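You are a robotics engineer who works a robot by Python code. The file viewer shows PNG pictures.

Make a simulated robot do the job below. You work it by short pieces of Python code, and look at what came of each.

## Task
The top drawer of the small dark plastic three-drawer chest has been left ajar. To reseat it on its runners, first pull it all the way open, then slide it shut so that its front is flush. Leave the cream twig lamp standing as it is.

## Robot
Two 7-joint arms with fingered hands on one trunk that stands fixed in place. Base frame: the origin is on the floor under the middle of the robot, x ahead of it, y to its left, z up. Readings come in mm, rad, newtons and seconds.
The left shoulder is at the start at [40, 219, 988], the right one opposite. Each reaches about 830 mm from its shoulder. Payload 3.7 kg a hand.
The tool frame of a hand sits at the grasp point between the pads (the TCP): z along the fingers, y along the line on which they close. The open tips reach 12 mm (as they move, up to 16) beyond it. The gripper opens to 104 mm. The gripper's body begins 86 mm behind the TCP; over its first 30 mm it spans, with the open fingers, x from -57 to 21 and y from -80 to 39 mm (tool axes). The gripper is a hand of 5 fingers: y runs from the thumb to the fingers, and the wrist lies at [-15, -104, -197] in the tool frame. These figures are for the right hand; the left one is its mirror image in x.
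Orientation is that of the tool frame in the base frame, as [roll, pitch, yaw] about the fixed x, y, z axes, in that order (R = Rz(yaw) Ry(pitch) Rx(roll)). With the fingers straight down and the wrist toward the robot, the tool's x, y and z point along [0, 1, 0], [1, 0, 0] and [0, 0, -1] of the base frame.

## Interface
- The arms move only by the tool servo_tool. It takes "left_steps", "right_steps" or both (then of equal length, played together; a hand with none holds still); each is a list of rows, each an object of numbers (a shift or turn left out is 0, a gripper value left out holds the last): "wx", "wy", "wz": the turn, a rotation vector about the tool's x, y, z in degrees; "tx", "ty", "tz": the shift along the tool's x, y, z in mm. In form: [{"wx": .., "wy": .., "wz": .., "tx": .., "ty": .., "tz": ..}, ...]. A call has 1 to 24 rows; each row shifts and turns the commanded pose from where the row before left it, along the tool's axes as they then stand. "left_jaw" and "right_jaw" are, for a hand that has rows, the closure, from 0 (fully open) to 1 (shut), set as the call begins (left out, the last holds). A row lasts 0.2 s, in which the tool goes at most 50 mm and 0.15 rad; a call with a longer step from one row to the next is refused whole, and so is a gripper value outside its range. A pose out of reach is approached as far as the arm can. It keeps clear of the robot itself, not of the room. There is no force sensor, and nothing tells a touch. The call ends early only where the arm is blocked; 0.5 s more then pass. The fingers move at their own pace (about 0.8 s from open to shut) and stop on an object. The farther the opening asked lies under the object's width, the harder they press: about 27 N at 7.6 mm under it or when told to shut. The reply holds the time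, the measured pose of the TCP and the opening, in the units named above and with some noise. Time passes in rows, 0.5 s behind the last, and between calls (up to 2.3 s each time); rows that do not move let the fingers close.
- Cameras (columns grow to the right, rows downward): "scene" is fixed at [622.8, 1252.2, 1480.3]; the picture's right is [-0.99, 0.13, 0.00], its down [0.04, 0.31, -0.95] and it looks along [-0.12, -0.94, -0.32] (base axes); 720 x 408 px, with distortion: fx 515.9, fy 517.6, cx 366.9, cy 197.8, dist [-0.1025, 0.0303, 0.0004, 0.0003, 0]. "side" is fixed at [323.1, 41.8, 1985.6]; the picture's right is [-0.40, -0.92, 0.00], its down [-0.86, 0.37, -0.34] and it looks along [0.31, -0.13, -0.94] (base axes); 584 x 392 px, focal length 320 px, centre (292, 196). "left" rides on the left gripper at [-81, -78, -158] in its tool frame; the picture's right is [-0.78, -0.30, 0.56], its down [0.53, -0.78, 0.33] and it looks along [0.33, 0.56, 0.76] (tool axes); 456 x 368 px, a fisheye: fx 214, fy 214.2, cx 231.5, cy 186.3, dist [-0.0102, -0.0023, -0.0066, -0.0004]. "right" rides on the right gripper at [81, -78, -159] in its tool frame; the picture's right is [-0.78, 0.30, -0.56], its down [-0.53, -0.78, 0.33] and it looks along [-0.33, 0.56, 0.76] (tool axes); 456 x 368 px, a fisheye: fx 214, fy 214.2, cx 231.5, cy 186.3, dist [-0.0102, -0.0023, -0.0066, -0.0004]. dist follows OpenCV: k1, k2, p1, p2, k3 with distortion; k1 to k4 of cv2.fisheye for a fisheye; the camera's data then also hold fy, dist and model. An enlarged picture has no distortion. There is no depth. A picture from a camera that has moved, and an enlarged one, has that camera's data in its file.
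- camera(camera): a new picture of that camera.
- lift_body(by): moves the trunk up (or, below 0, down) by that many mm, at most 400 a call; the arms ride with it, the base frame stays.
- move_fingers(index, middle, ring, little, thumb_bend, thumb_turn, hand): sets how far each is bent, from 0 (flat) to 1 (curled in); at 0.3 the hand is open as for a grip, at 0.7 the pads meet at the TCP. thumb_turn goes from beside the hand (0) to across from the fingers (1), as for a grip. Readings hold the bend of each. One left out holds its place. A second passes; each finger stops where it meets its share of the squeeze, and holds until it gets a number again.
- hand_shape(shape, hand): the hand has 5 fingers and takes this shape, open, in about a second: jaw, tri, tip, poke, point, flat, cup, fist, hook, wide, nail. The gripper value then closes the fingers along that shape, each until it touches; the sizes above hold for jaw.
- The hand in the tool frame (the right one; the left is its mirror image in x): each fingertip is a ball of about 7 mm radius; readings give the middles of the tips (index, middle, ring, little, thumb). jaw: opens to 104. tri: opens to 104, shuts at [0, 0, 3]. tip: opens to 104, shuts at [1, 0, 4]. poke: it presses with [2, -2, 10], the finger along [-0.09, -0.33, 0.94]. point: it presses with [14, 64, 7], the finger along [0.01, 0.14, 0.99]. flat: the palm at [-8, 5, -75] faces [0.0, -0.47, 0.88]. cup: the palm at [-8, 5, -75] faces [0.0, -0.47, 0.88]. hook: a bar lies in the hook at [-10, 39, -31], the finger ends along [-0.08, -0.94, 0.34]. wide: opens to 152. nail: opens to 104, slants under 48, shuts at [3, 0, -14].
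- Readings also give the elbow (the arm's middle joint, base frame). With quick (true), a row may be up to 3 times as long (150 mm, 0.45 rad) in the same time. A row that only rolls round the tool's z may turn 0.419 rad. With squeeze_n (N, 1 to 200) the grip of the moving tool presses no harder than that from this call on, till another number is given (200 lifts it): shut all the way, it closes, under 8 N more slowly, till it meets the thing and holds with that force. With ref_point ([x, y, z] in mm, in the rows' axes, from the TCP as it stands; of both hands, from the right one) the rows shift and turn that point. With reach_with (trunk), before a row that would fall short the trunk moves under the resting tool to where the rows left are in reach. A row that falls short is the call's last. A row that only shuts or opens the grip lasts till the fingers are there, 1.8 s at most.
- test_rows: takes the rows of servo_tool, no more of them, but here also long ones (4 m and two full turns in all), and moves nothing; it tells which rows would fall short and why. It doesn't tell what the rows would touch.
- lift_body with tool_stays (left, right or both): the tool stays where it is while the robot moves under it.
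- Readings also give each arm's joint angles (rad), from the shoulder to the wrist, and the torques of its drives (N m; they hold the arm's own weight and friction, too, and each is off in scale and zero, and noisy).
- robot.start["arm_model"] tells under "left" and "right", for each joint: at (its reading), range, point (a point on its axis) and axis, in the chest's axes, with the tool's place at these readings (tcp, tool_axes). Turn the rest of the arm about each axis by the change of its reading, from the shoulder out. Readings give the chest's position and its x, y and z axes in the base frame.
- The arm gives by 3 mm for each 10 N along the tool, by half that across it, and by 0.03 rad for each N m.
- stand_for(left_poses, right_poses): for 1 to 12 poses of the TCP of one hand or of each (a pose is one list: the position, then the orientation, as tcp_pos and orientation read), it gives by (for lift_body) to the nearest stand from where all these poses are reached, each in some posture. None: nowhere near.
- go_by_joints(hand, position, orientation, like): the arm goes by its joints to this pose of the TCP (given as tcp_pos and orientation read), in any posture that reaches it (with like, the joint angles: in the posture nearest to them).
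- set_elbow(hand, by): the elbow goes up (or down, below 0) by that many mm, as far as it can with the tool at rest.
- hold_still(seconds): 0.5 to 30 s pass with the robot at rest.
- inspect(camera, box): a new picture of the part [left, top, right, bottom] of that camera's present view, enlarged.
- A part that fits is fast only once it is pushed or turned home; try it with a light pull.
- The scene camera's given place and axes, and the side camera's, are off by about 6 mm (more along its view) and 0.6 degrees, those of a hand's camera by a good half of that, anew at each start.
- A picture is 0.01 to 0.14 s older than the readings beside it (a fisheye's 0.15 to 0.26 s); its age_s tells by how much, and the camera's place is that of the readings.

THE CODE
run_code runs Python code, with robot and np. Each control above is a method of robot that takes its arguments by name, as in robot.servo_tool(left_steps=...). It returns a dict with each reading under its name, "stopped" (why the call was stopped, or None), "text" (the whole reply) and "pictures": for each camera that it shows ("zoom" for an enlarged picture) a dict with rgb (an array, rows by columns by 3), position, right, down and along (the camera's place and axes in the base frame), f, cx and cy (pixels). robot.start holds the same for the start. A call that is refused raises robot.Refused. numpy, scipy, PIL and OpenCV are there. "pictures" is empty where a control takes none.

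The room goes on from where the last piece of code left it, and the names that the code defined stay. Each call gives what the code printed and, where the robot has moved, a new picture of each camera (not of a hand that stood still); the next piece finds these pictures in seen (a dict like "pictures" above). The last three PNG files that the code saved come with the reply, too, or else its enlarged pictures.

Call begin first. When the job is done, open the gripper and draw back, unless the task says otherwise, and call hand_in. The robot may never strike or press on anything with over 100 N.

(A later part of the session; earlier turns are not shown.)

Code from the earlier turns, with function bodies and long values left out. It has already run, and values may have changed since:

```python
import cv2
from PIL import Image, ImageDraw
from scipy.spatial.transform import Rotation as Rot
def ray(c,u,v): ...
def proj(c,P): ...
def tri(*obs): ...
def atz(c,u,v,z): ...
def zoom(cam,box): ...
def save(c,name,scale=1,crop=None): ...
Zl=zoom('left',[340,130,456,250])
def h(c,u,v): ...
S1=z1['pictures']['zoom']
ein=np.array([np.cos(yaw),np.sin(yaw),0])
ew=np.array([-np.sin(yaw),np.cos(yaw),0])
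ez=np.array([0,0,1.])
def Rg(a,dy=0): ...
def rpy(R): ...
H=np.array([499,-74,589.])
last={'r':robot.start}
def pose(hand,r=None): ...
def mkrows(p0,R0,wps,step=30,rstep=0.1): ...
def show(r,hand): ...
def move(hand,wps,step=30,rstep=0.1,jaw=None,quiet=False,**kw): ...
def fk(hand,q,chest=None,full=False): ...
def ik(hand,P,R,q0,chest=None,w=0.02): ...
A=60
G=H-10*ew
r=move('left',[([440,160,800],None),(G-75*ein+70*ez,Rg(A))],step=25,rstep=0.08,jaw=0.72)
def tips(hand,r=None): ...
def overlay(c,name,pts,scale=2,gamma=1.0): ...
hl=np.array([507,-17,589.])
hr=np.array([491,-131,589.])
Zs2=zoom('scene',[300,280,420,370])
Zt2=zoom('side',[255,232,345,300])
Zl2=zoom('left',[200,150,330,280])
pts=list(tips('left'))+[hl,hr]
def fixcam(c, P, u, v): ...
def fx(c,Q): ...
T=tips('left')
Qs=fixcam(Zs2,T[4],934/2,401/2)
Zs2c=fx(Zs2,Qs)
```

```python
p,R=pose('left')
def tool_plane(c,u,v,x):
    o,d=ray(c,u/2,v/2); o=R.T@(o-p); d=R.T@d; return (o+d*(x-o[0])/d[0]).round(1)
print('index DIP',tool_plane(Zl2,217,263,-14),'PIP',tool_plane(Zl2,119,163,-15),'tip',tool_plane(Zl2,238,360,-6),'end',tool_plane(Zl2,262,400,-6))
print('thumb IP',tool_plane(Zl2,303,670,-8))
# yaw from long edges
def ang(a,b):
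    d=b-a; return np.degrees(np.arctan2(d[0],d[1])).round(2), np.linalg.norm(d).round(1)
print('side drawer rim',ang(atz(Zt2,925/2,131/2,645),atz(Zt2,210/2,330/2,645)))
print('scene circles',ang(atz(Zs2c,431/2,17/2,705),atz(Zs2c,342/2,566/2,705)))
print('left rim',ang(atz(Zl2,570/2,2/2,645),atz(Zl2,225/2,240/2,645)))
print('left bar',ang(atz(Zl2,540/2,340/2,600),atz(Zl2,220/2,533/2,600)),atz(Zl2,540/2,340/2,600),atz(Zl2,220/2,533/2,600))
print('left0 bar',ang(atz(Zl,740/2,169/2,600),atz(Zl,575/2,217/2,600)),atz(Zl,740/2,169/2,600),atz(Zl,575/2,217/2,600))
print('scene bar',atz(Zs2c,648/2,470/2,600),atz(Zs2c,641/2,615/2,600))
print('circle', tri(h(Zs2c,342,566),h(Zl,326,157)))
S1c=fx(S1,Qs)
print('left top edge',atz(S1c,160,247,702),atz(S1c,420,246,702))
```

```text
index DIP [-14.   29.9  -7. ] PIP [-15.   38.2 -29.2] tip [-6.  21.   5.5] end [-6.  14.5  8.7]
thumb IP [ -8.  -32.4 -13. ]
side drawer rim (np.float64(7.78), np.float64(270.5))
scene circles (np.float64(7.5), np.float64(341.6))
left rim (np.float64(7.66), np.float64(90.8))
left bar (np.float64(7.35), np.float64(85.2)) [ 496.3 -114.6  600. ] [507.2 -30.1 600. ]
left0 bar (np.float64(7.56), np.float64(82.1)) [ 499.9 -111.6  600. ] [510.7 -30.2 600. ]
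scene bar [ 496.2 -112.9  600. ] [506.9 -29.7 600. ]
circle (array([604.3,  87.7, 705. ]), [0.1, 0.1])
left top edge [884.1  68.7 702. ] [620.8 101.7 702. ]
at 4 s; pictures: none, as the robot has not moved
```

```python
yaw=np.radians(-7.6)
ein=np.array([np.cos(yaw),np.sin(yaw),0]); ew=np.array([-np.sin(yaw),np.cos(yaw),0])
H=np.array([501.8,-71,600.3]); A=55
G=H-11*ew
r=move('left',[(G-40*ein+45*ez,Rg(A)),(G-4*ein+30*ez,None)],step=12,rstep=0.05,jaw=0.75)
T=tips('left'); print((T-H)@np.array([ein,ew,ez]).T)
Zs3=fx(zoom('scene',[300,290,400,370]),Qs);Zl3=zoom('left',[200,150,330,280])
pts=list(T)+[H+45*ew,H-45*ew]
overlay(Zs3,'a.png',pts,2,0.7);overlay(Zl3,'c.png',pts,2,0.6)
```

```text
t 7.1 stopped None pos [494.7, -81.3, 629.4] ori [2.534, -0.005, 1.434] w 25.2 elbow [230.9, 249.9, 735.3]
   q [0.63, 0.148, -1.379, 1.641, -0.574, -1.269, 1.408] tau [10.62, -4.12, 4.19, 5.05, -1.13, 0.25, -0.1] chest [1.5, -0.6, 986.7]
[[ 12.8000864  -17.26822185  37.67124782]
 [ 13.4411471   -0.36684359  36.93473299]
 [ 10.65387344  15.82413867  41.120805  ]
 [  6.36786825  30.88695643  52.1793619 ]
 [-21.42716449 -11.51072792  14.61378568]]
at 7 s; pictures: scene, left, side, a.png, c.png
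```

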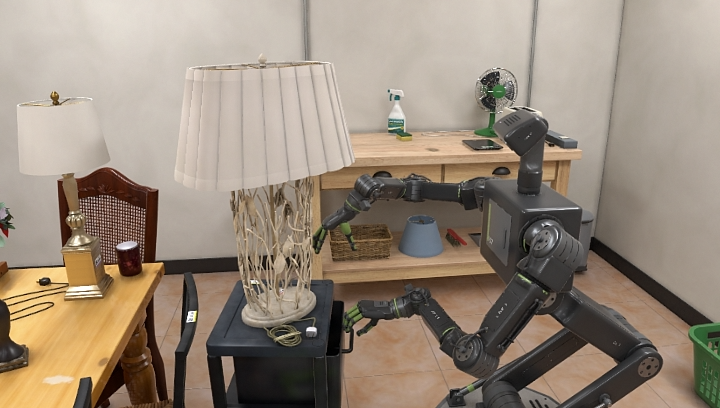

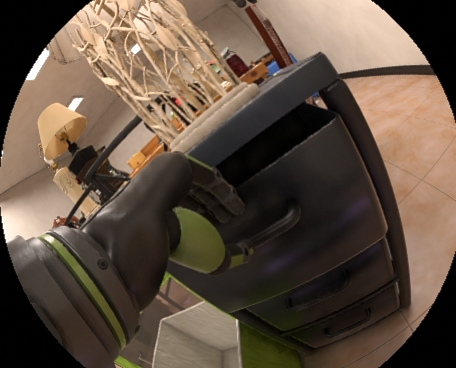

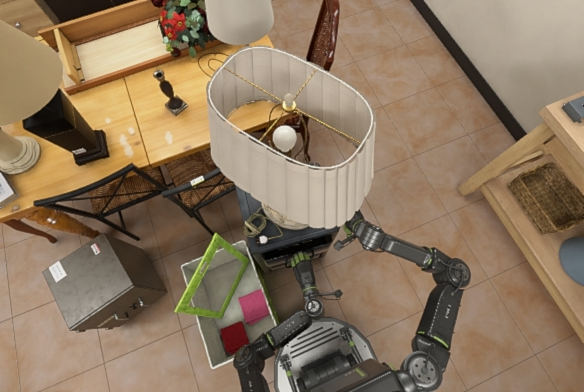

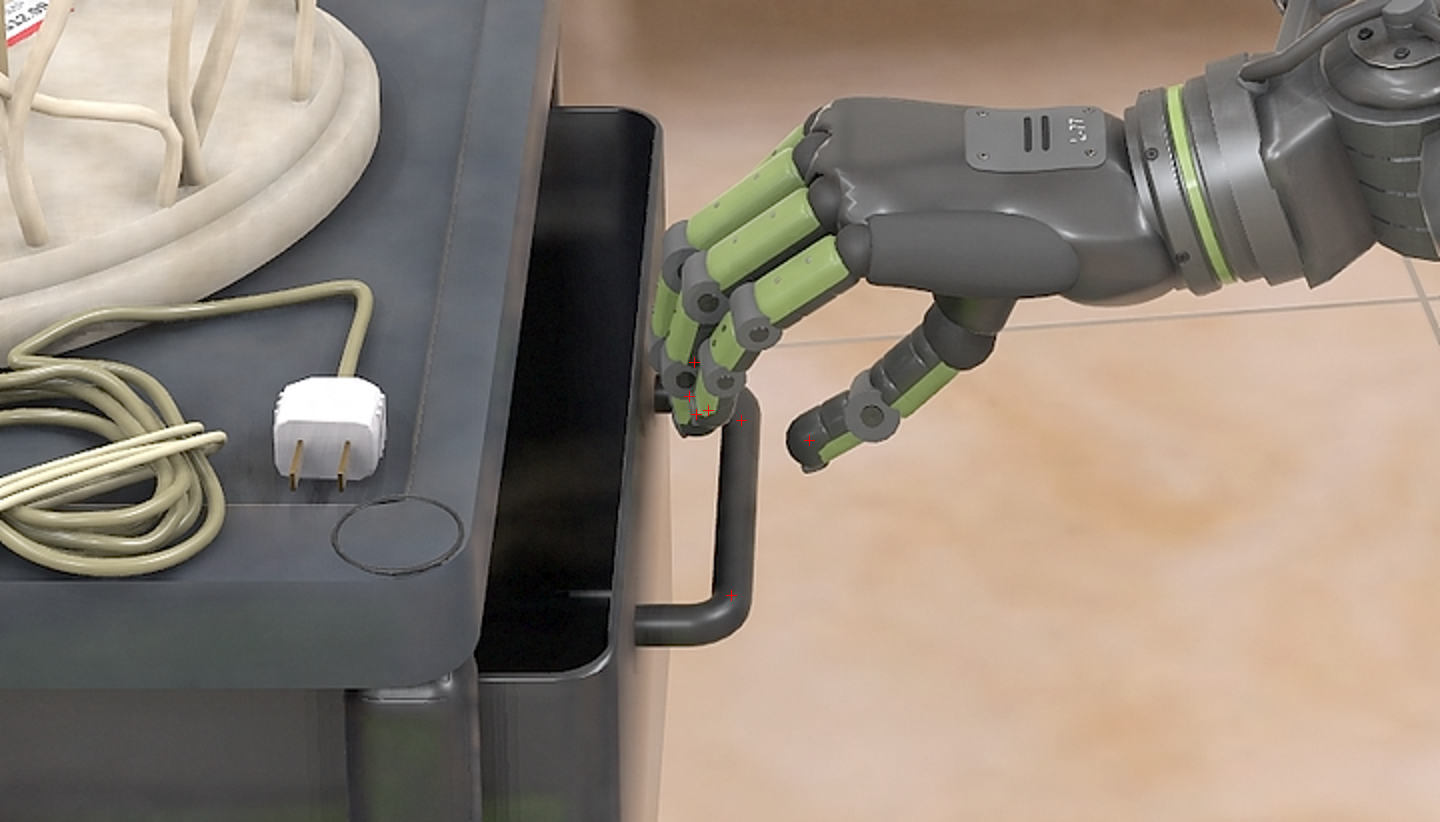

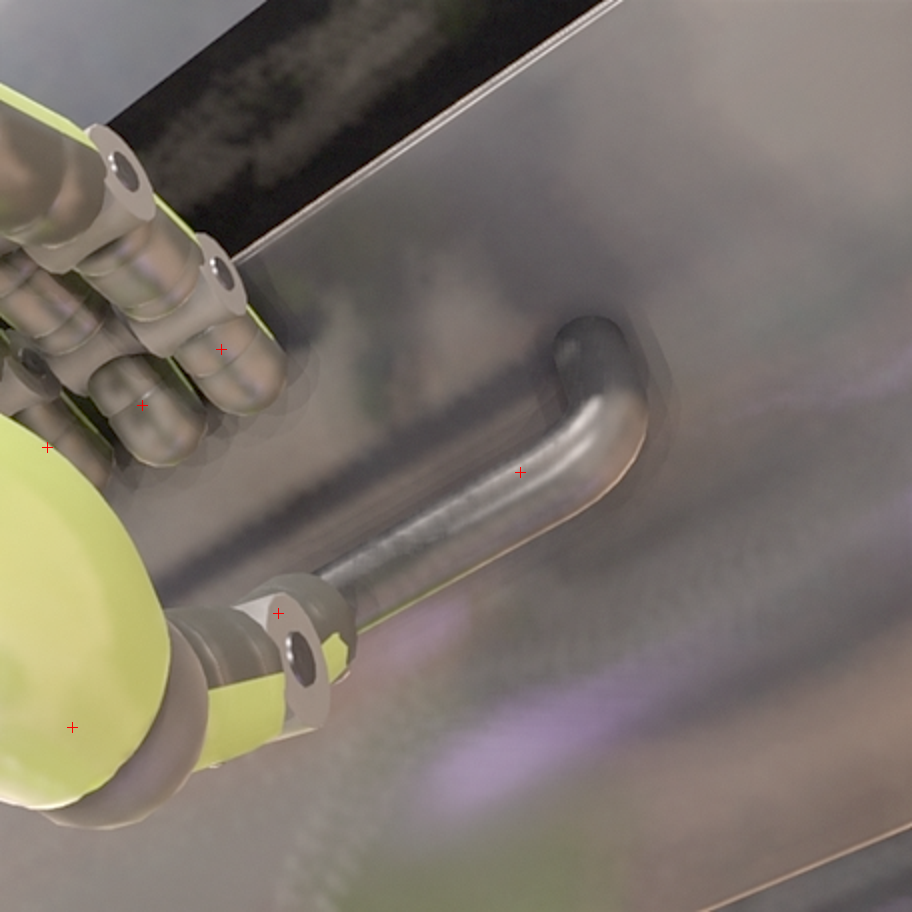

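```python
r=move('left',[(G-1.5*ein+22*ez,Rg(A)),(G-1.5*ein-1*ez,None)],step=5,rstep=0.05)
T=tips('left'); print(((T-H)@np.array([ein,ew,ez]).T).round(1), r['left_bend'])
Zs3=fx(zoom('scene',[300,290,400,370]),Qs);Zl3=zoom('left',[200,150,330,280])
pts=list(T)+[H+45*ew,H-45*ew]
overlay(Zs3,'a.png',pts,2,0.7);overlay(Zl3,'c.png',pts,2,0.6)
```

```text
t 8.8 stopped None pos [500.7, -83.0, 599.1] ori [2.525, 0.003, 1.441] w 25.4 elbow [219.1, 242.2, 727.6]
   q [0.599, 0.124, -1.389, 1.527, -0.644, -1.203, 1.492] tau [11.56, -4.27, 4.62, 5.34, -1.09, 0.22, -0.14] chest [1.3, -0.6, 986.7]
[[ 18.9 -18.    7.6]
 [ 19.5  -1.1   6.7]
 [ 16.5  15.1  10.7]
 [ 12.   30.3  21.6]
 [-15.1 -12.6 -15.8]] [0.6, 0.6, 0.6, 0.6, 0.61, 1.0]
at 9 s; pictures: scene, left, side, a.png, c.png
```

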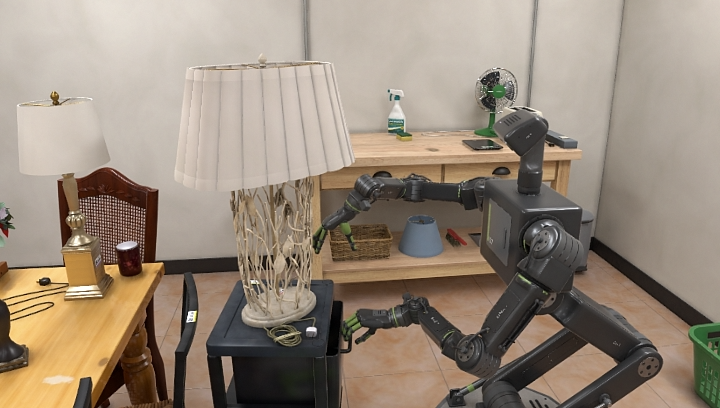

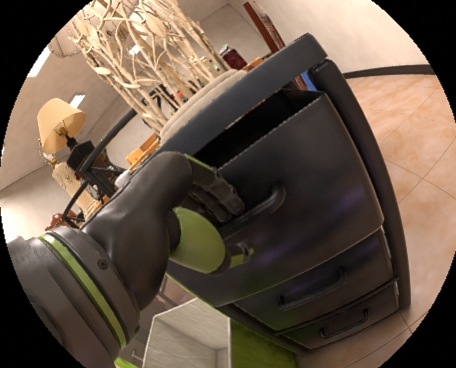

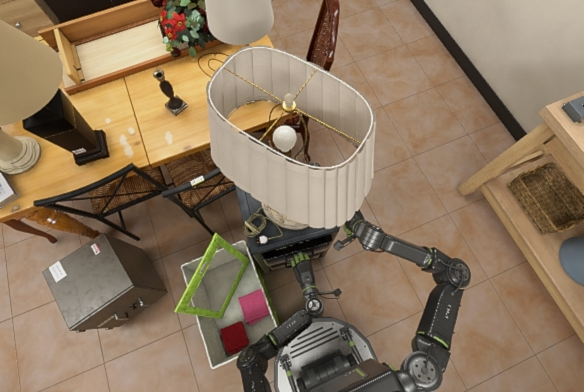

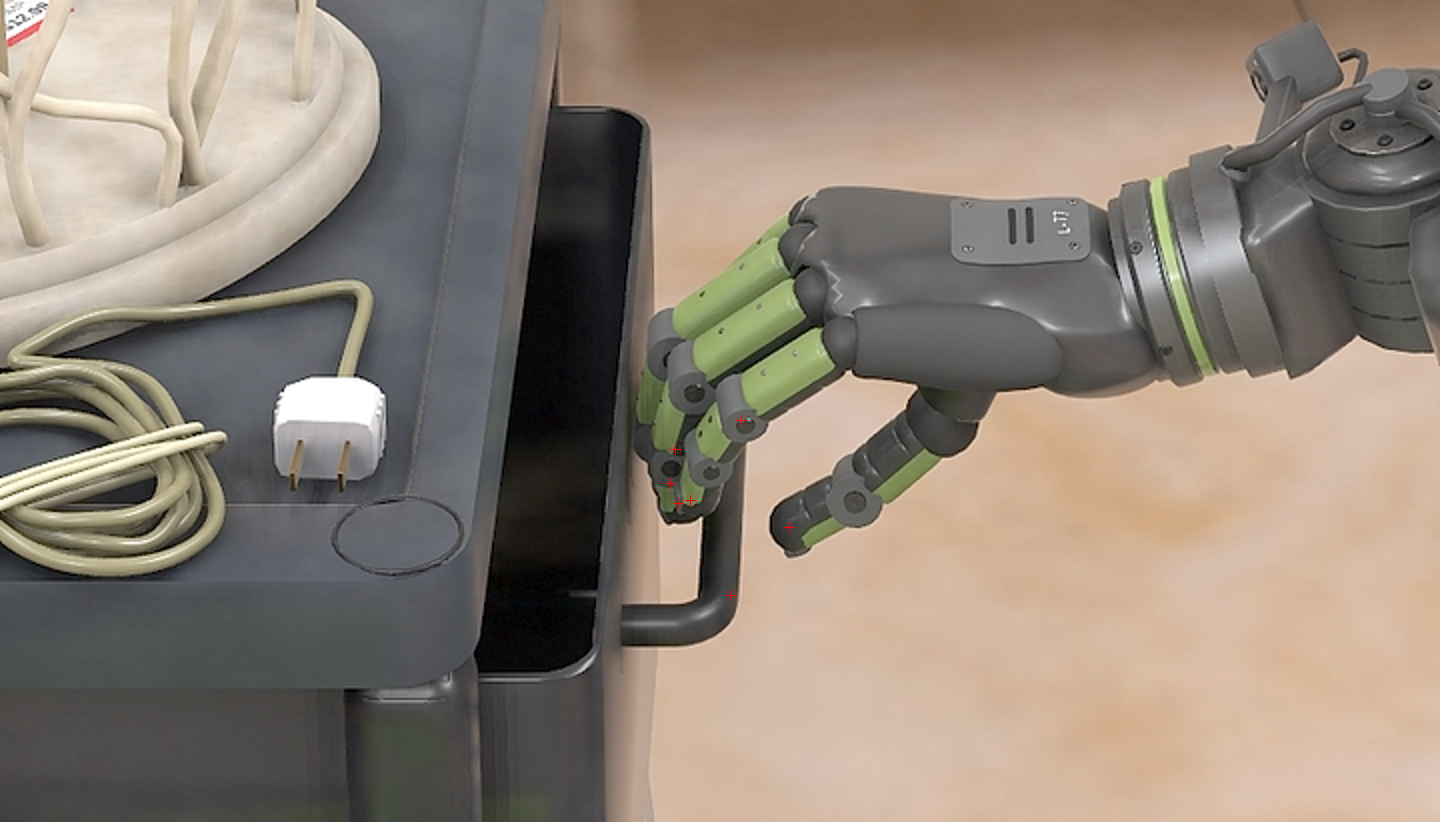

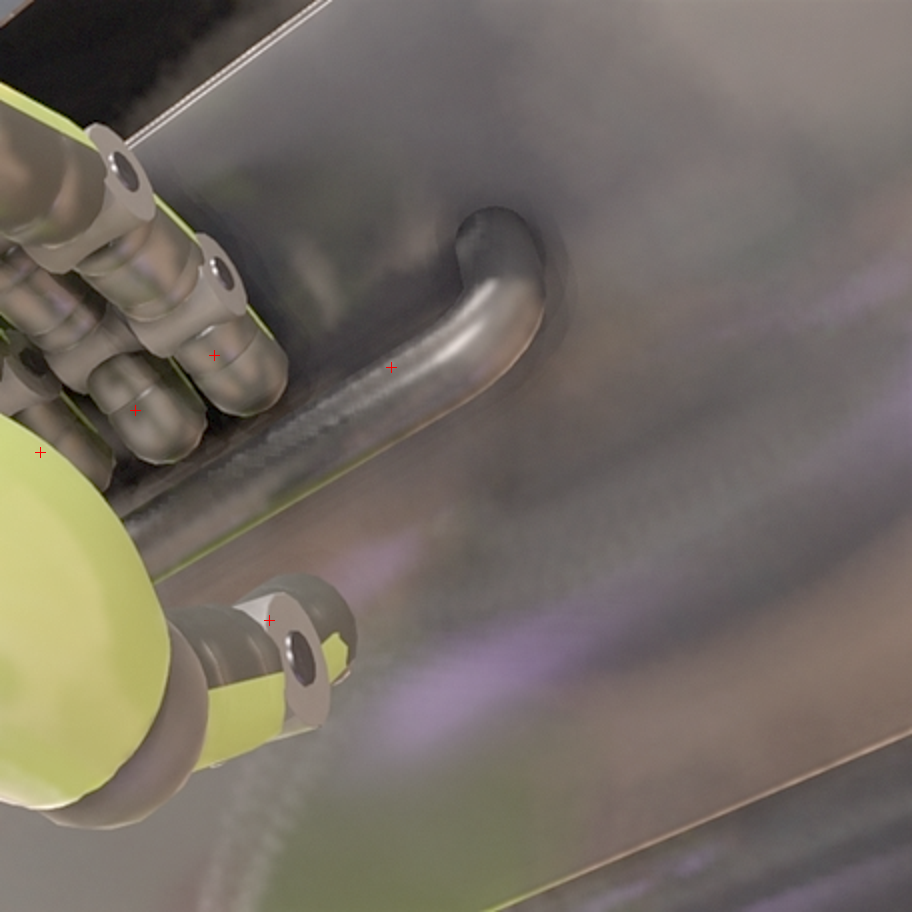

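```python
p,R=pose('left')
r=move('left',[(p-3*ez,None)],step=5)
r=robot.servo_tool(left_steps=[{}]*5,left_jaw=1.0,squeeze_n=18); last['r']=r; show(r,'left')
T=tips('left'); print(((T-H)@np.array([ein,ew,ez]).T).round(1), r['left_bend'],r['left_fingertips'])
Zs3=fx(zoom('scene',[300,290,400,370]),Qs);Zl3=zoom('left',[200,150,330,280])
pts=list(T)+[H+45*ew,H-45*ew]
overlay(Zs3,'a.png',pts,2,0.7);overlay(Zl3,'c.png',pts,2,0.6)
```

```text
t 9.4 stopped None pos [499.1, -82.9, 594.3] ori [2.525, 0.003, 1.441] w 25.4 elbow [219.8, 238.8, 728.3]
   q [0.593, 0.124, -1.389, 1.52, -0.649, -1.197, 1.497] tau [11.16, -3.57, 4.35, 5.35, -0.82, 0.14, -0.22] chest [1.4, -0.6, 986.7]
t 12.5 stopped None pos [500.1, -83.5, 595.6] ori [2.531, 0.0, 1.442] w 8.3 elbow [219.8, 238.8, 728.3]
   q [0.595, 0.124, -1.389, 1.518, -0.648, -1.197, 1.496] tau [12.69, -5.09, 4.73, 6.72, -1.35, 0.23, -0.12] chest [1.8, -1.4, 986.2]
[[ 15.4 -18.5   1.2]
 [ 15.4  -1.1   1.5]
 [ 13.5  15.6   5.1]
 [  2.4  29.1  12.4]
 [ -2.3 -12.1  -8.4]] [0.64, 0.63, 0.63, 0.68, 0.72, 1.0] [[-5.9, 16.0, 4.0], [11.5, 16.2, 3.8], [28.2, 16.8, -0.2], [41.7, 11.9, -12.5], [0.5, -4.0, 1.7]]
at 13 s; pictures: scene, left, side, a.png, c.png
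```

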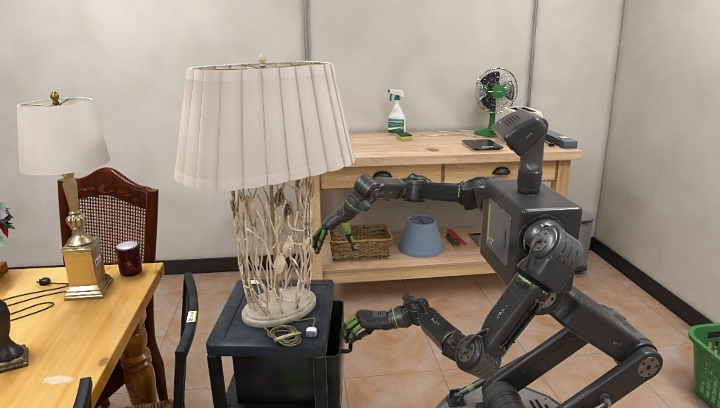

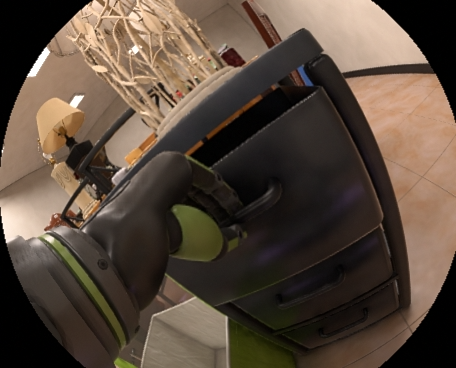

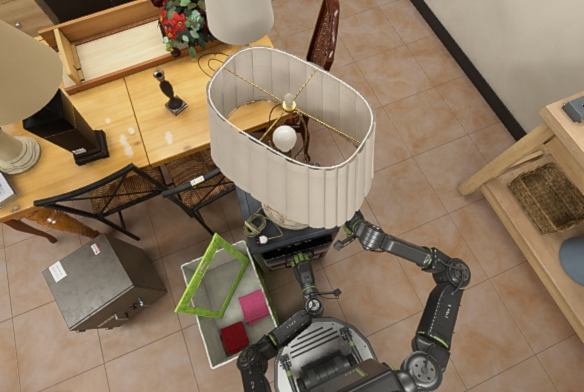

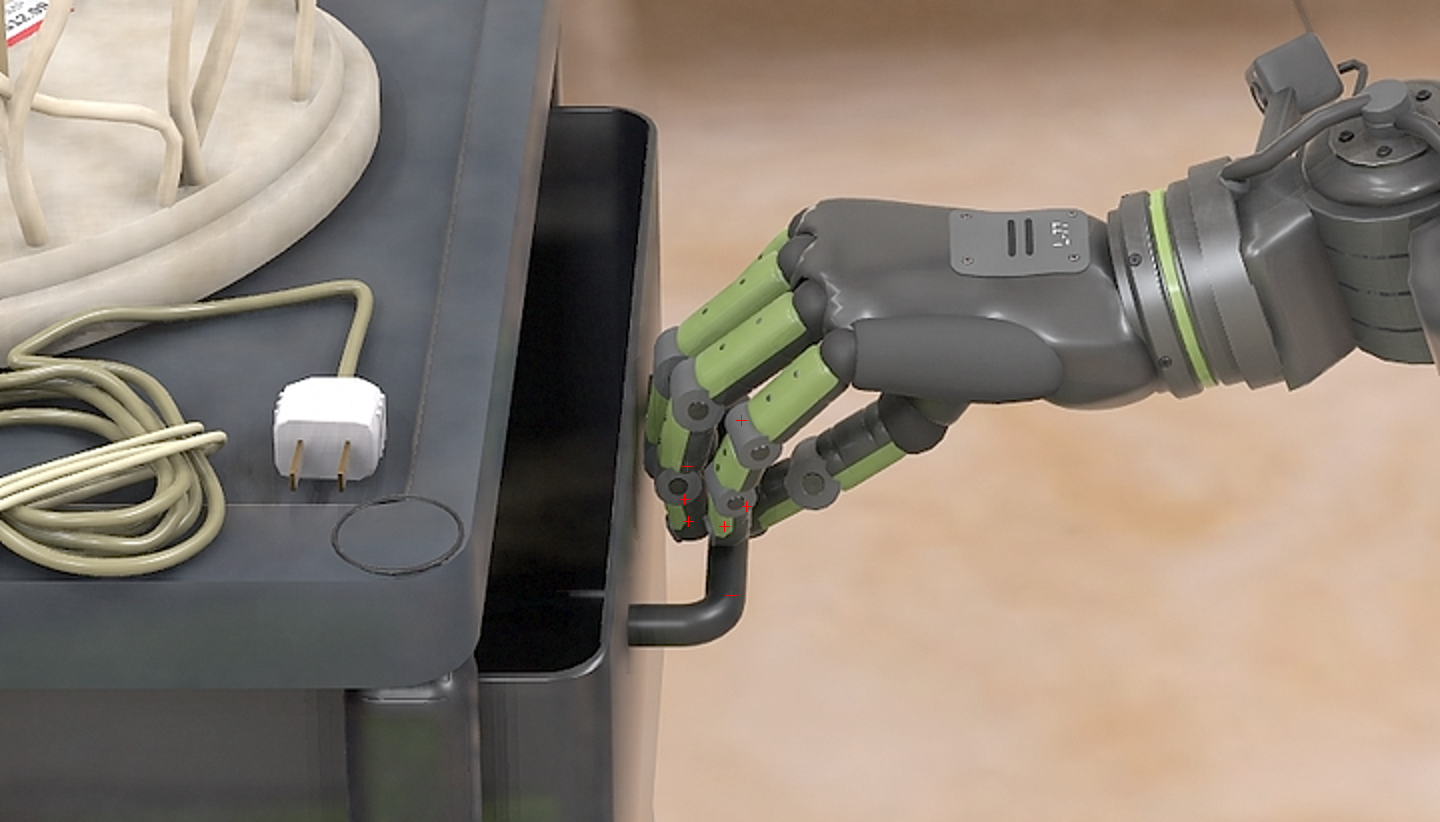

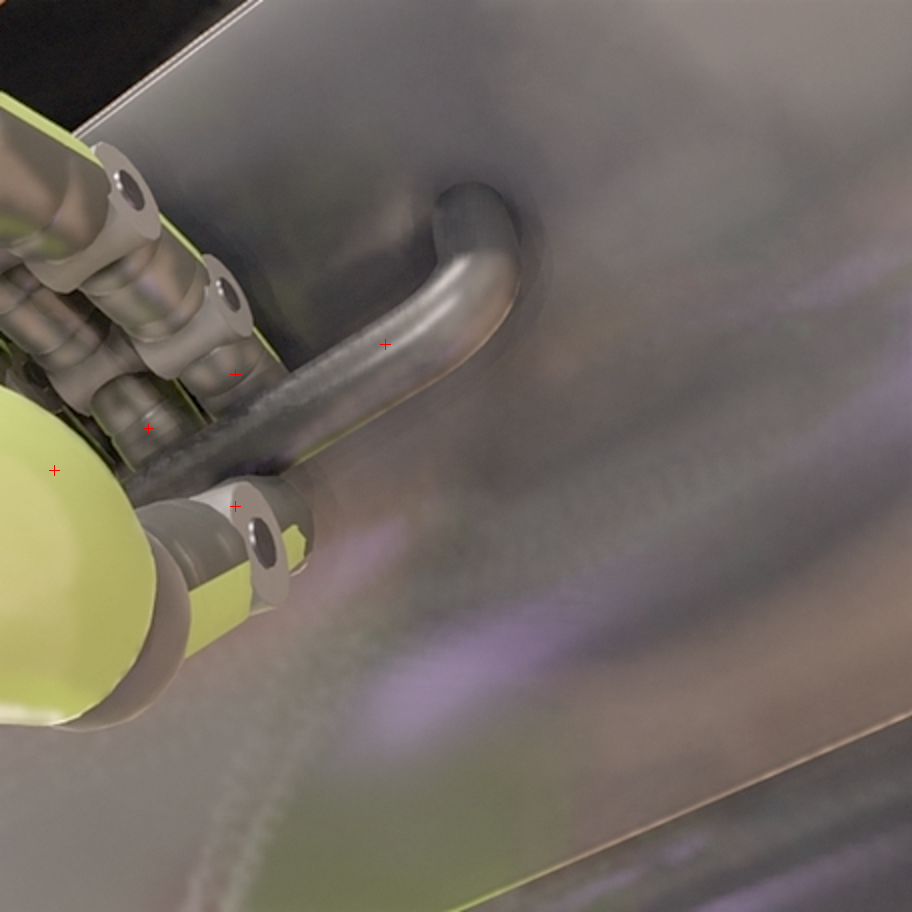

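```python
Rn=Rg(A)
def jac(hand,q):
    P,Rt,pts,axs=fk(hand,q,full=True)
    return np.array([np.r_[np.cross(a,(P-c)/1000),a] for a,c in zip(axs,pts)]).T
box=[200,290,350,400]
def gray(c): return cv2.cvtColor(np.asarray(c['rgb']).astype(np.uint8),cv2.COLOR_RGB2GRAY).astype(np.float32)
Zref=zoom('scene',box); save(Zref,'ref.png',1.5)
def shift(Z,Zr,b,m=25):
    x0,y0,x1,y1=b; t=gray(Zr)[y0:y1,x0:x1]; g=gray(Z)[max(0,y0-m):y1+m,max(0,x0-m):x1+m]
    res=cv2.matchTemplate(g,t,cv2.TM_CCOEFF_NORMED); _,v,_,(i,j)=cv2.minMaxLoc(res)
    def sub(a,b,c): return 0.5*(a-c)/(a-2*b+c)
    di=sub(*res[j,i-1:i+2]) if 0<i<res.shape[1]-1 else 0; dj=sub(*res[j-1:j+2,i]) if 0<j<res.shape[0]-1 else 0
    return np.array([i+di-min(m,x0),j+dj-min(m,y0)]).round(2)
log=[]; cmd={'s':0.0}
P_g=pose('left')[0]; tau0=np.array(last['r']['left_joint torques'])
def slide(d,per=5,dz=0,dw=0):
    n=max(1,int(np.ceil(abs(d)/per))); t=Rn.T@(d*ein+dz*ez+dw*ew)/n
    r=robot.servo_tool(left_steps=[dict(tx=float(t[0]),ty=float(t[1]),tz=float(t[2]))]*n); last['r']=r; cmd['s']+=d
    p,R=pose('left'); q=r['left_joint angles']; tau=np.array(r['left_joint torques'])
    B=np.array([ein,ew,ez]); e=B@(p-P_g); ef=B@(fk('left',q)[0]-P_g)
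    J=jac('left',q); F=B@np.linalg.lstsq(J[:3].T,tau-tau0,rcond=None)[0]
    Z=zoom('scene',box); sh=shift(Z,Zref,tb)
    log.append(dict(s=cmd['s'],e=e,q=q,tau=tau,Z=Z,tips=r['left_fingertips']))
    print('cmd %.0f'%cmd['s'],'err',(e-[cmd['s'],0,0]).round(1),'fk',(ef-[cmd['s'],0,0]).round(1),'F',F.round(1),'w',r['left_width'],'tipy',[t[1] for t in r['left_fingertips']],'chest px',sh,'stop',r['stopped'])
    return r,sh
print(Zref['f'],Zref['rgb'].shape)
```

```text
1852.2 (411, 720, 3)
at 13 s; pictures: ref.png
```

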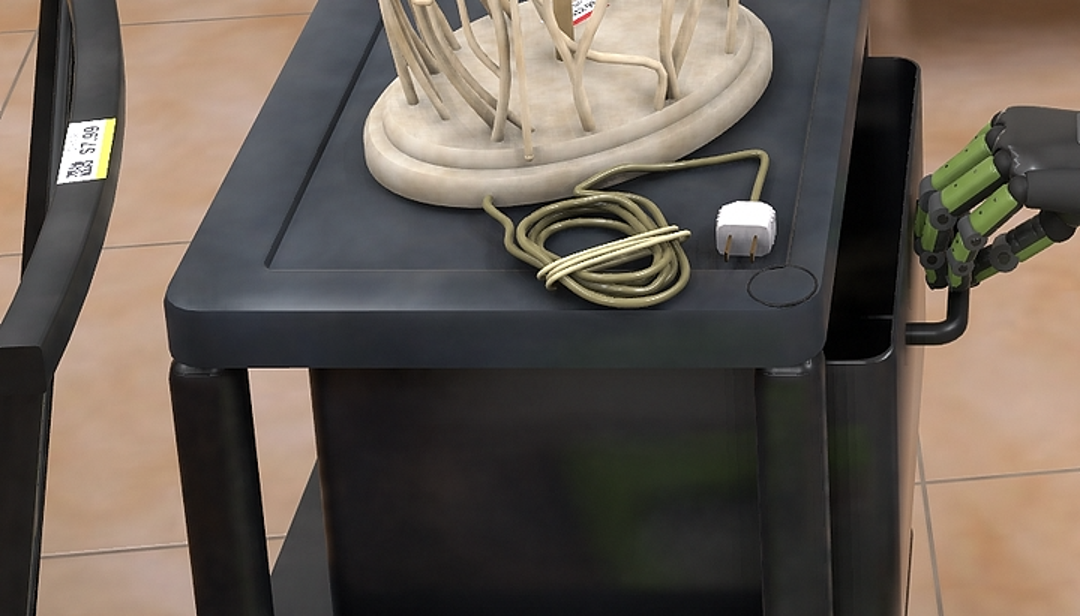

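```python
tb=(235,40,530,215)
for i in range(6):
    r,sh=slide(-15,per=4)
    if r['stopped'] or np.abs(sh).max()>1.0 or abs(log[-1]['e'][0]-cmd['s'])>4: break
save(log[-1]['Z'],'a.png',1.5)
```

```text
cmd -15 err [-1.1 -0.4 -1.2] fk [-2.3  0.3  1.3] F [-0.2  2.3  1.6] w 8.1 tipy [16.0, 16.2, 16.8, 11.9, -4.9] chest px [0. 0.] stop None
cmd -30 err [-0.2  0.3 -1.3] fk [-1.8  0.1  1.4] F [-3.9  2.2 -0.2] w 8.5 tipy [15.0, 16.2, 16.8, 11.9, -4.9] chest px [0. 0.] stop None
cmd -45 err [0.1 0.2 0.6] fk [-1.2  0.5  1.5] F [-2.8  0.7 -1.9] w 8.5 tipy [15.0, 16.2, 16.8, 11.9, -4.9] chest px [0. 0.] stop None
cmd -60 err [0.  1.  0.9] fk [-1.7  0.3  1.8] F [-5.5  4.1  0.8] w 8.6 tipy [15.0, 16.2, 16.8, 11.9, -4.9] chest px [0. 0.] stop None
cmd -75 err [-0.5  0.6 -1.1] fk [-1.7 -0.4  1.5] F [-8.8  3.   1.8] w 9.5 tipy [14.9, 14.7, 17.1, 11.9, -4.9] chest px [0. 0.] stop None
cmd -90 err [-1.   1.1  0.1] fk [-2.7  0.5  1.3] F [-6.1  0.7  1. ] w 9.6 tipy [14.9, 15.2, 15.5, 11.9, -4.9] chest px [0. 0.] stop None
at 20 s; pictures: scene, left, side, a.png
```

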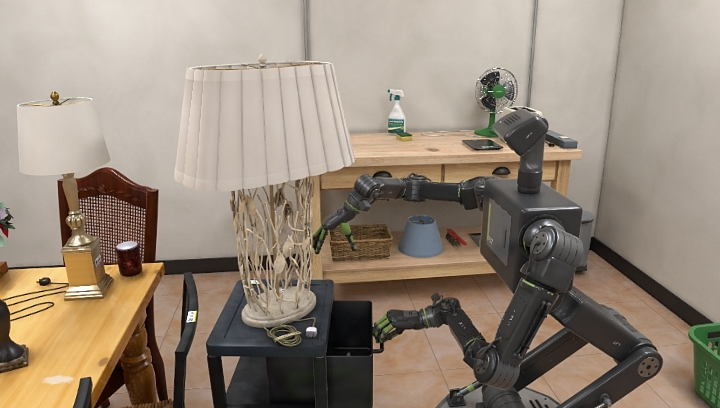

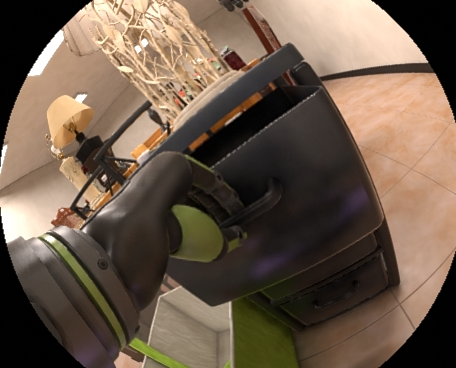

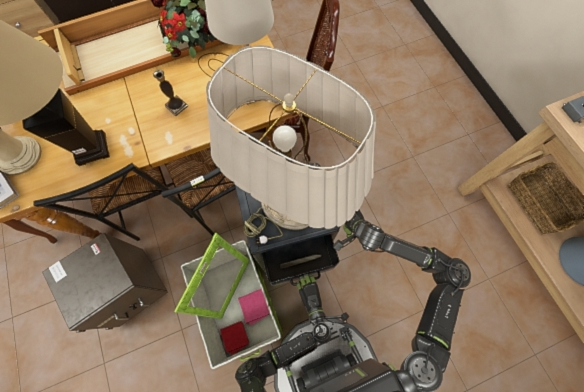

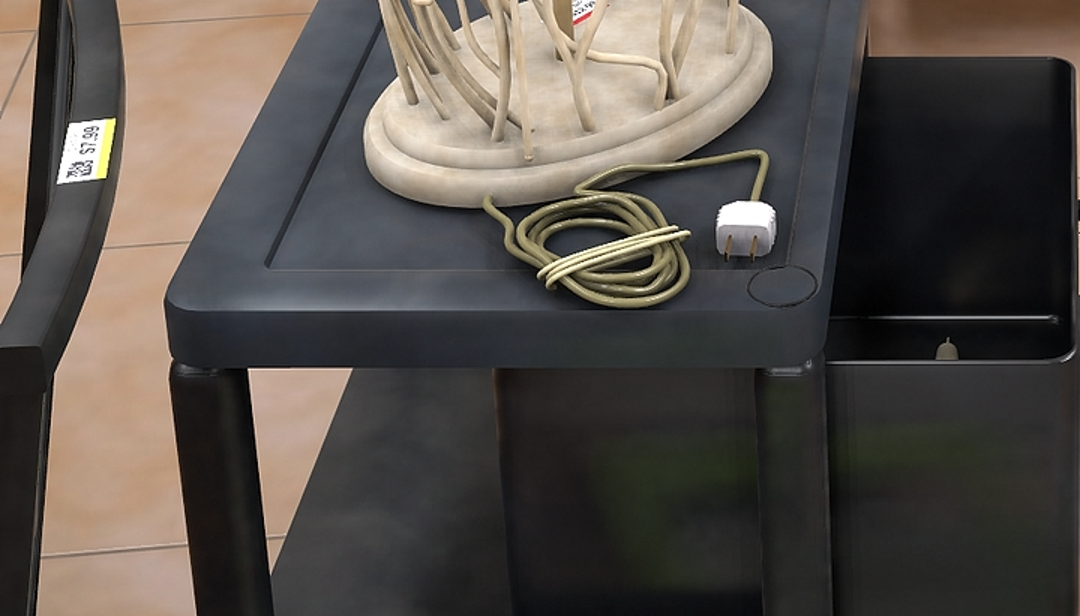

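```python
def Fx(l):
    J=jac('left',l['q']); return (np.array([ein,ew,ez])@np.linalg.lstsq(J[:3].T,l['tau']-tau0,rcond=None)[0])[0]
def pull_until(n,d=-7):
    for i in range(n):
        base=np.mean([Fx(l) for l in log[-3:]]); ty=np.mean([t[1] for t in log[-1]['tips'][:3]])
        r,sh=slide(d,per=3.5)
        if r['stopped'] or np.abs(sh).max()>0.5 or abs(log[-1]['e'][0]-cmd['s'])>3 or abs(Fx(log[-1])-base)>7 or abs(np.mean([t[1] for t in r['left_fingertips'][:3]])-ty)>1.5:
            print('change'); break
pull_until(12)
save(log[-1]['Z'],'a.png',1.5)
```

```text
cmd -97 err [-0.9  1.1  0. ] fk [-2.  -0.1  1.6] F [-6.6  1.9  0.5] w 9.6 tipy [14.9, 15.2, 15.5, 11.9, -4.9] chest px [0. 0.] stop None
cmd -104 err [-0.2 -0.3 -0.7] fk [-2. -0.  1.] F [-7.  -0.2 -1.1] w 9.6 tipy [14.9, 15.2, 15.5, 11.9, -4.9] chest px [0. 0.] stop None
cmd -111 err [-0.1  0.3 -0.4] fk [-1.8 -0.2  1.5] F [-9.5  2.4  0.7] w 9.6 tipy [14.9, 15.2, 15.5, 11.9, -4.9] chest px [0. 0.] stop None
cmd -118 err [-2.3 -0.2  0.7] fk [-2.7  0.6  0.2] F [-7.8  3.5  0.3] w 9.6 tipy [14.9, 15.2, 15.5, 11.9, -4.9] chest px [0. 0.] stop None
cmd -125 err [-0.4  1.2  0.1] fk [-2.2  0.7  0.1] F [-9.2  4.5  1.7] w 9.6 tipy [14.9, 15.2, 15.5, 11.9, -4.9] chest px [0. 0.] stop None
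cmd -132 err [-1.3  0.6 -0.1] fk [-2.   0.7  0.1] F [-9.5  3.9  0.2] w 9.6 tipy [14.9, 15.2, 15.5, 11.9, -4.9] chest px [0. 0.] stop None
cmd -139 err [-1.1 -0.   0.6] fk [-3.7  0.7 -0.5] F [-9.8  1.9  0.5] w 9.6 tipy [14.9, 15.2, 15.5, 11.9, -4.9] chest px [0. 0.] stop None
cmd -146 err [-2.  -0.1 -0.4] fk [-3.   0.4  0.3] F [-10.3   1.4  -0. ] w 9.2 tipy [14.9, 15.2, 15.5, 11.9, -4.9] chest px [0. 0.] stop None
cmd -153 err [-0.5 -0.2 -0.8] fk [-4.1 -0.2  1.6] F [-9.5 -0.2 -0.7] w 8.0 tipy [14.2, 15.4, 15.5, 11.9, -4.8] chest px [0. 0.] stop None
cmd -160 err [-1.8 -0.3  0.2] fk [-3.3  1.3  1. ] F [-10.9   2.8  -0.4] w 8.0 tipy [14.2, 15.4, 15.5, 11.9, -4.8] chest px [0. 0.] stop None
cmd -167 err [-2.6 -1.2 -0.3] fk [-4.2  0.9  1.5] F [-11.9   1.5  -0.6] w 8.0 tipy [14.2, 15.4, 15.5, 11.9, -4.8] chest px [0. 0.] stop None
cmd -174 err [ 1.5 -0.3 -0.2] fk [ 0.6 -0.7  1.9] F [-19.7   2.7   1.4] w 7.9 tipy [15.2, 15.8, 16.7, 11.9, -4.8] chest px [0. 0.] stop None
change
at 28 s; pictures: scene, left, side, a.png
```

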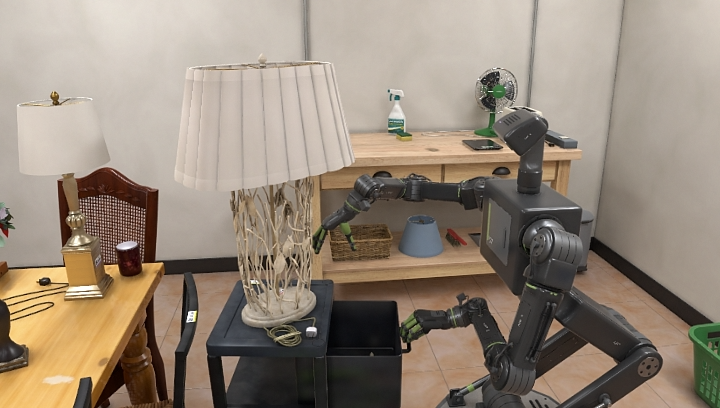

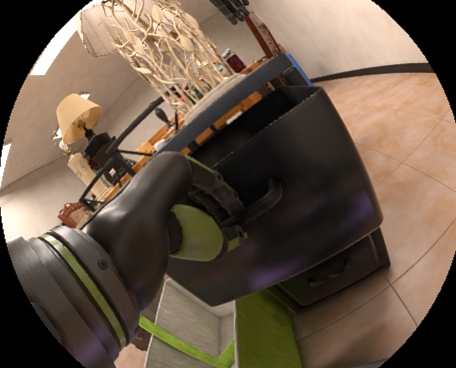

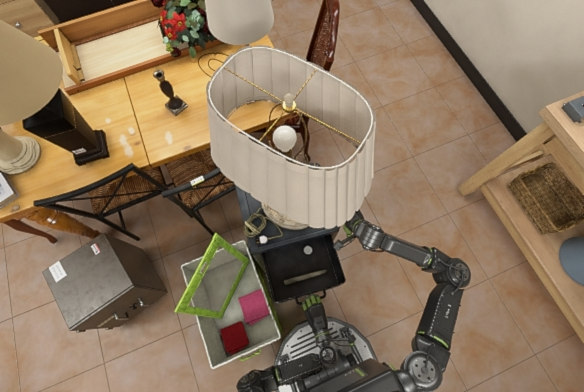

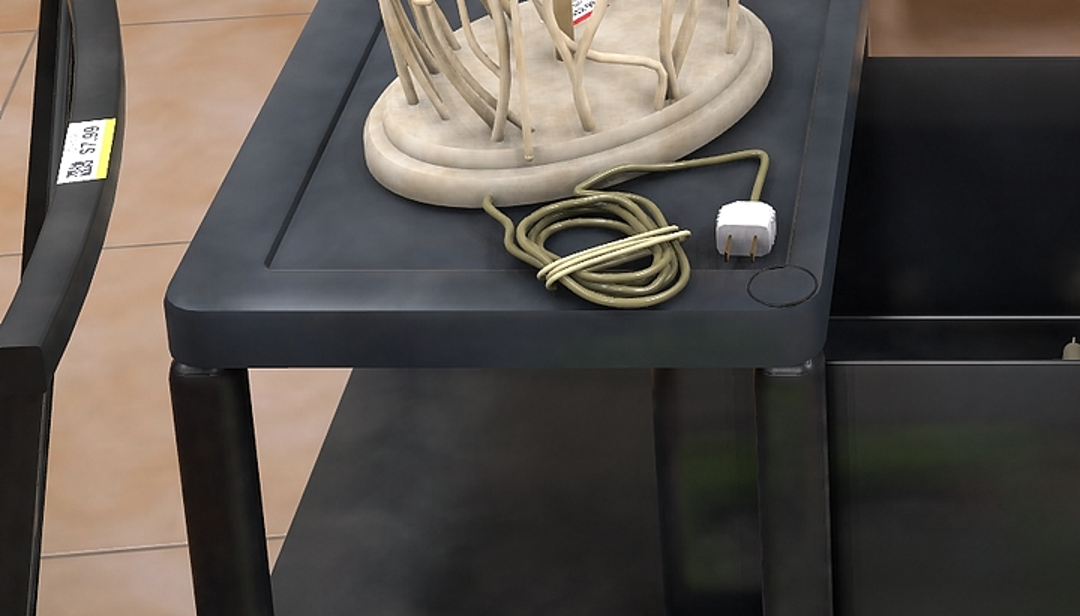

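```python
dbox=[330,290,430,400]
D0=zoom('scene',dbox)
r,sh=slide(-4,per=2)
D1=zoom('scene',dbox)
def backedge(Z):
    g=gray(Z)[255:300,380:500].mean(0); g=np.convolve(g,np.ones(3)/3,'same'); return g
for l in log[-6:]:
    print(l['s'], shift(l['Z'],log[-1]['Z'],(425,255,455,400),m=10), int(np.argmin(np.diff(backedge(l['Z']))[3:-3])))
save(D0,'a.png',1.5);save(D1,'b.png',1.5)
Zt4=zoom('side',[250,225,360,320]); overlay(Zt4,'c.png',[],2,0.6)
```

```text
cmd -178 err [6.  0.2 0.2] fk [3.7 0.7 1.4] F [-28.3   5.9   2.9] w 8.3 tipy [16.7, 18.0, 17.8, 11.9, -3.7] chest px [0.01 0.  ] stop None
-146.0 [10 10] 22
-153.0 [10 10] 31
-160.0 [-10  10] 39
-167.0 [-2.07  0.66] 50
-174.0 [-0.01  0.03] 52
-178.0 [-0.  0.] 52
at 29 s; pictures: scene, side, a.png, b.png, c.png
```

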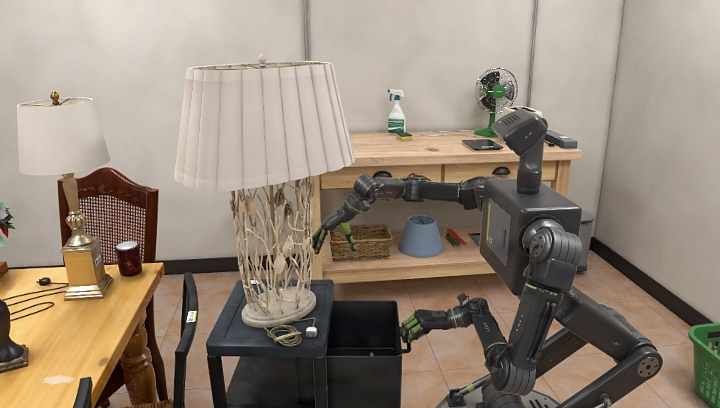

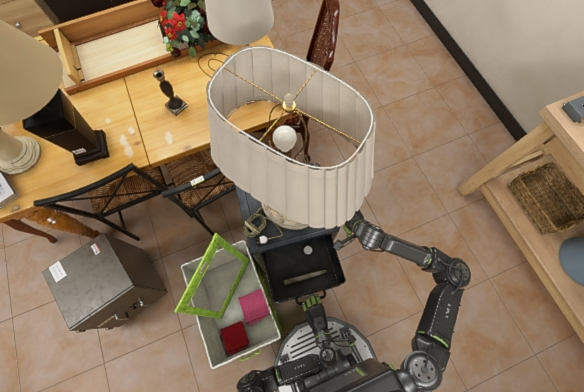

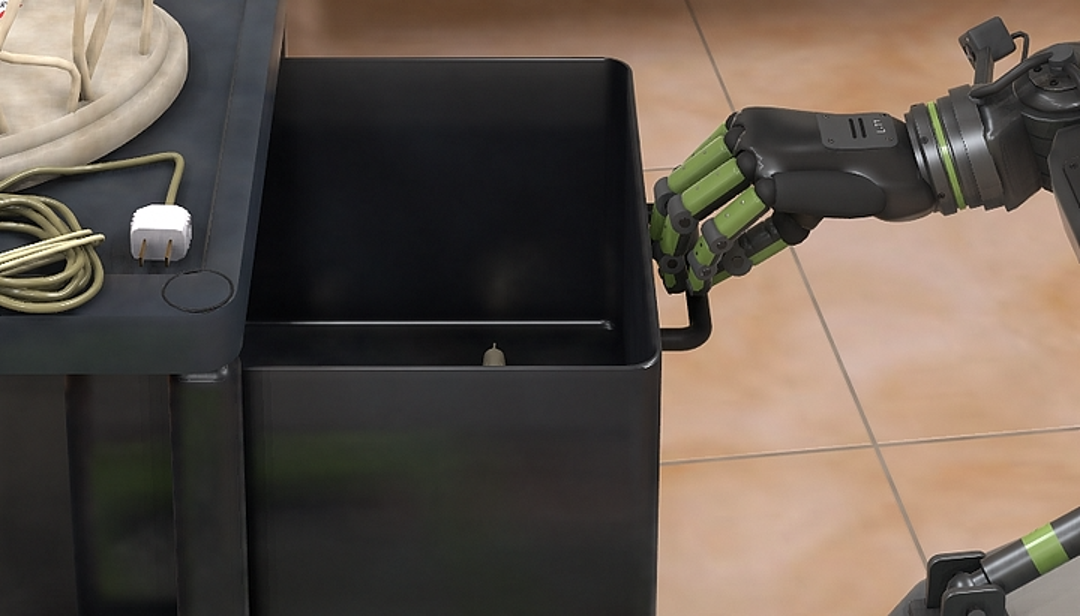

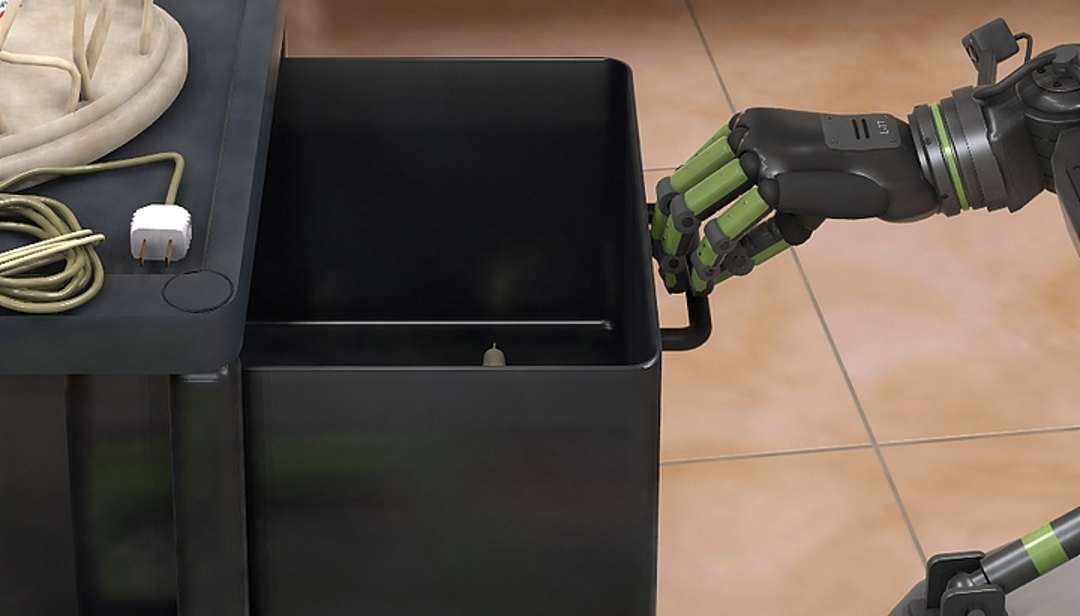

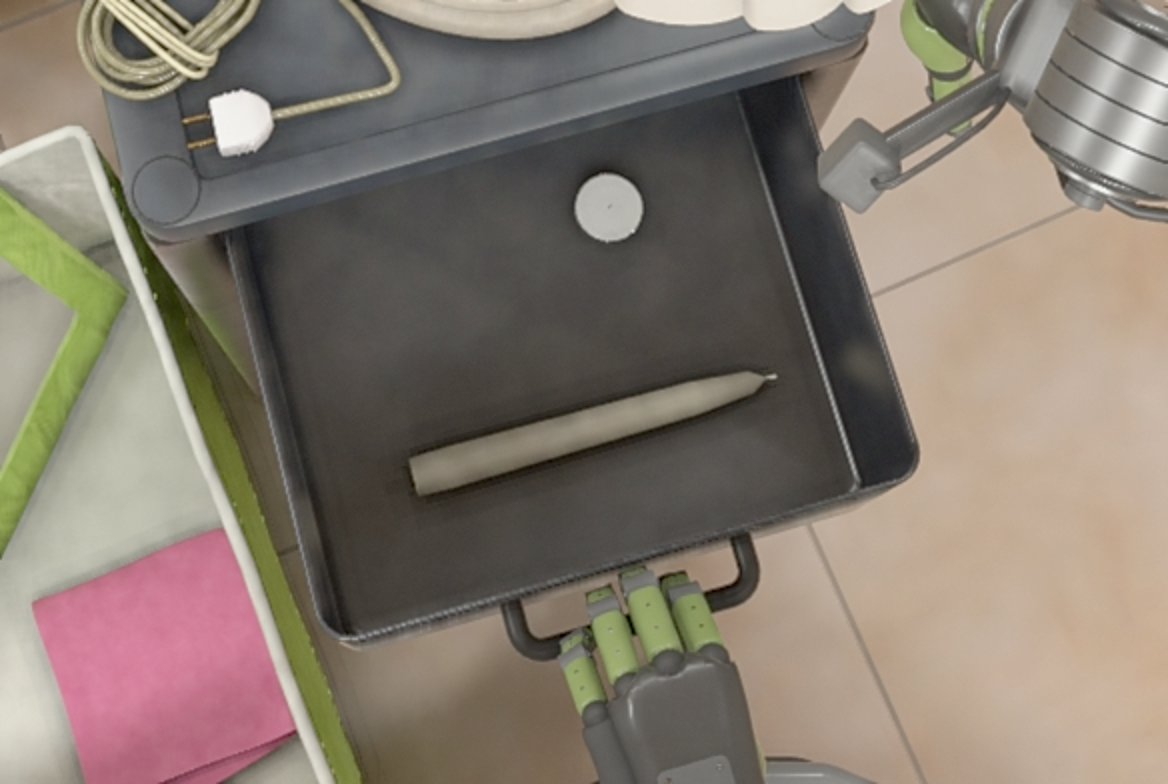

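```python
r,sh=slide(5,per=2.5)
print('box far corner',tri(h(Zl,303,187),h(Zt4,84,130)))
sd=robot.camera(camera='side')['pictures']['side']
print('box near corner',tri(h(Zl,540,570),(sd,281,336)))
print('drawer front-left top',atz(Zt4,335/2,635/2,645),'bottom z', tri(h(Zl2,240,868),h(Zt2,222,400)))
Zl5=robot.camera(camera='left')['pictures']['left']; overlay(Zl5,'a.png',[],2.5,0.6)
Zr5=robot.camera(camera='right')['pictures']['right']; overlay(Zr5,'b.png',[],2.5,0.6)
```

```text
cmd -173 err [ 0.4 -0.7 -0.8] fk [-1.8 -0.6  1.9] F [-17.4   2.   -0.2] w 8.7 tipy [15.8, 18.0, 17.8, 11.9, -3.8] chest px [0.01 0.  ] stop None
box far corner (array([731. , 133.5, 367.9]), [2.0, 2.0])
box near corner (array([242. , 138.1, 331.3]), [4.3, 4.3])
drawer front-left top [381.8  91.1 645. ] bottom z (array([546.9,  63.5, 469.2]), [1.8, 1.8])
at 29 s; pictures: scene, side, a.png, b.png
```

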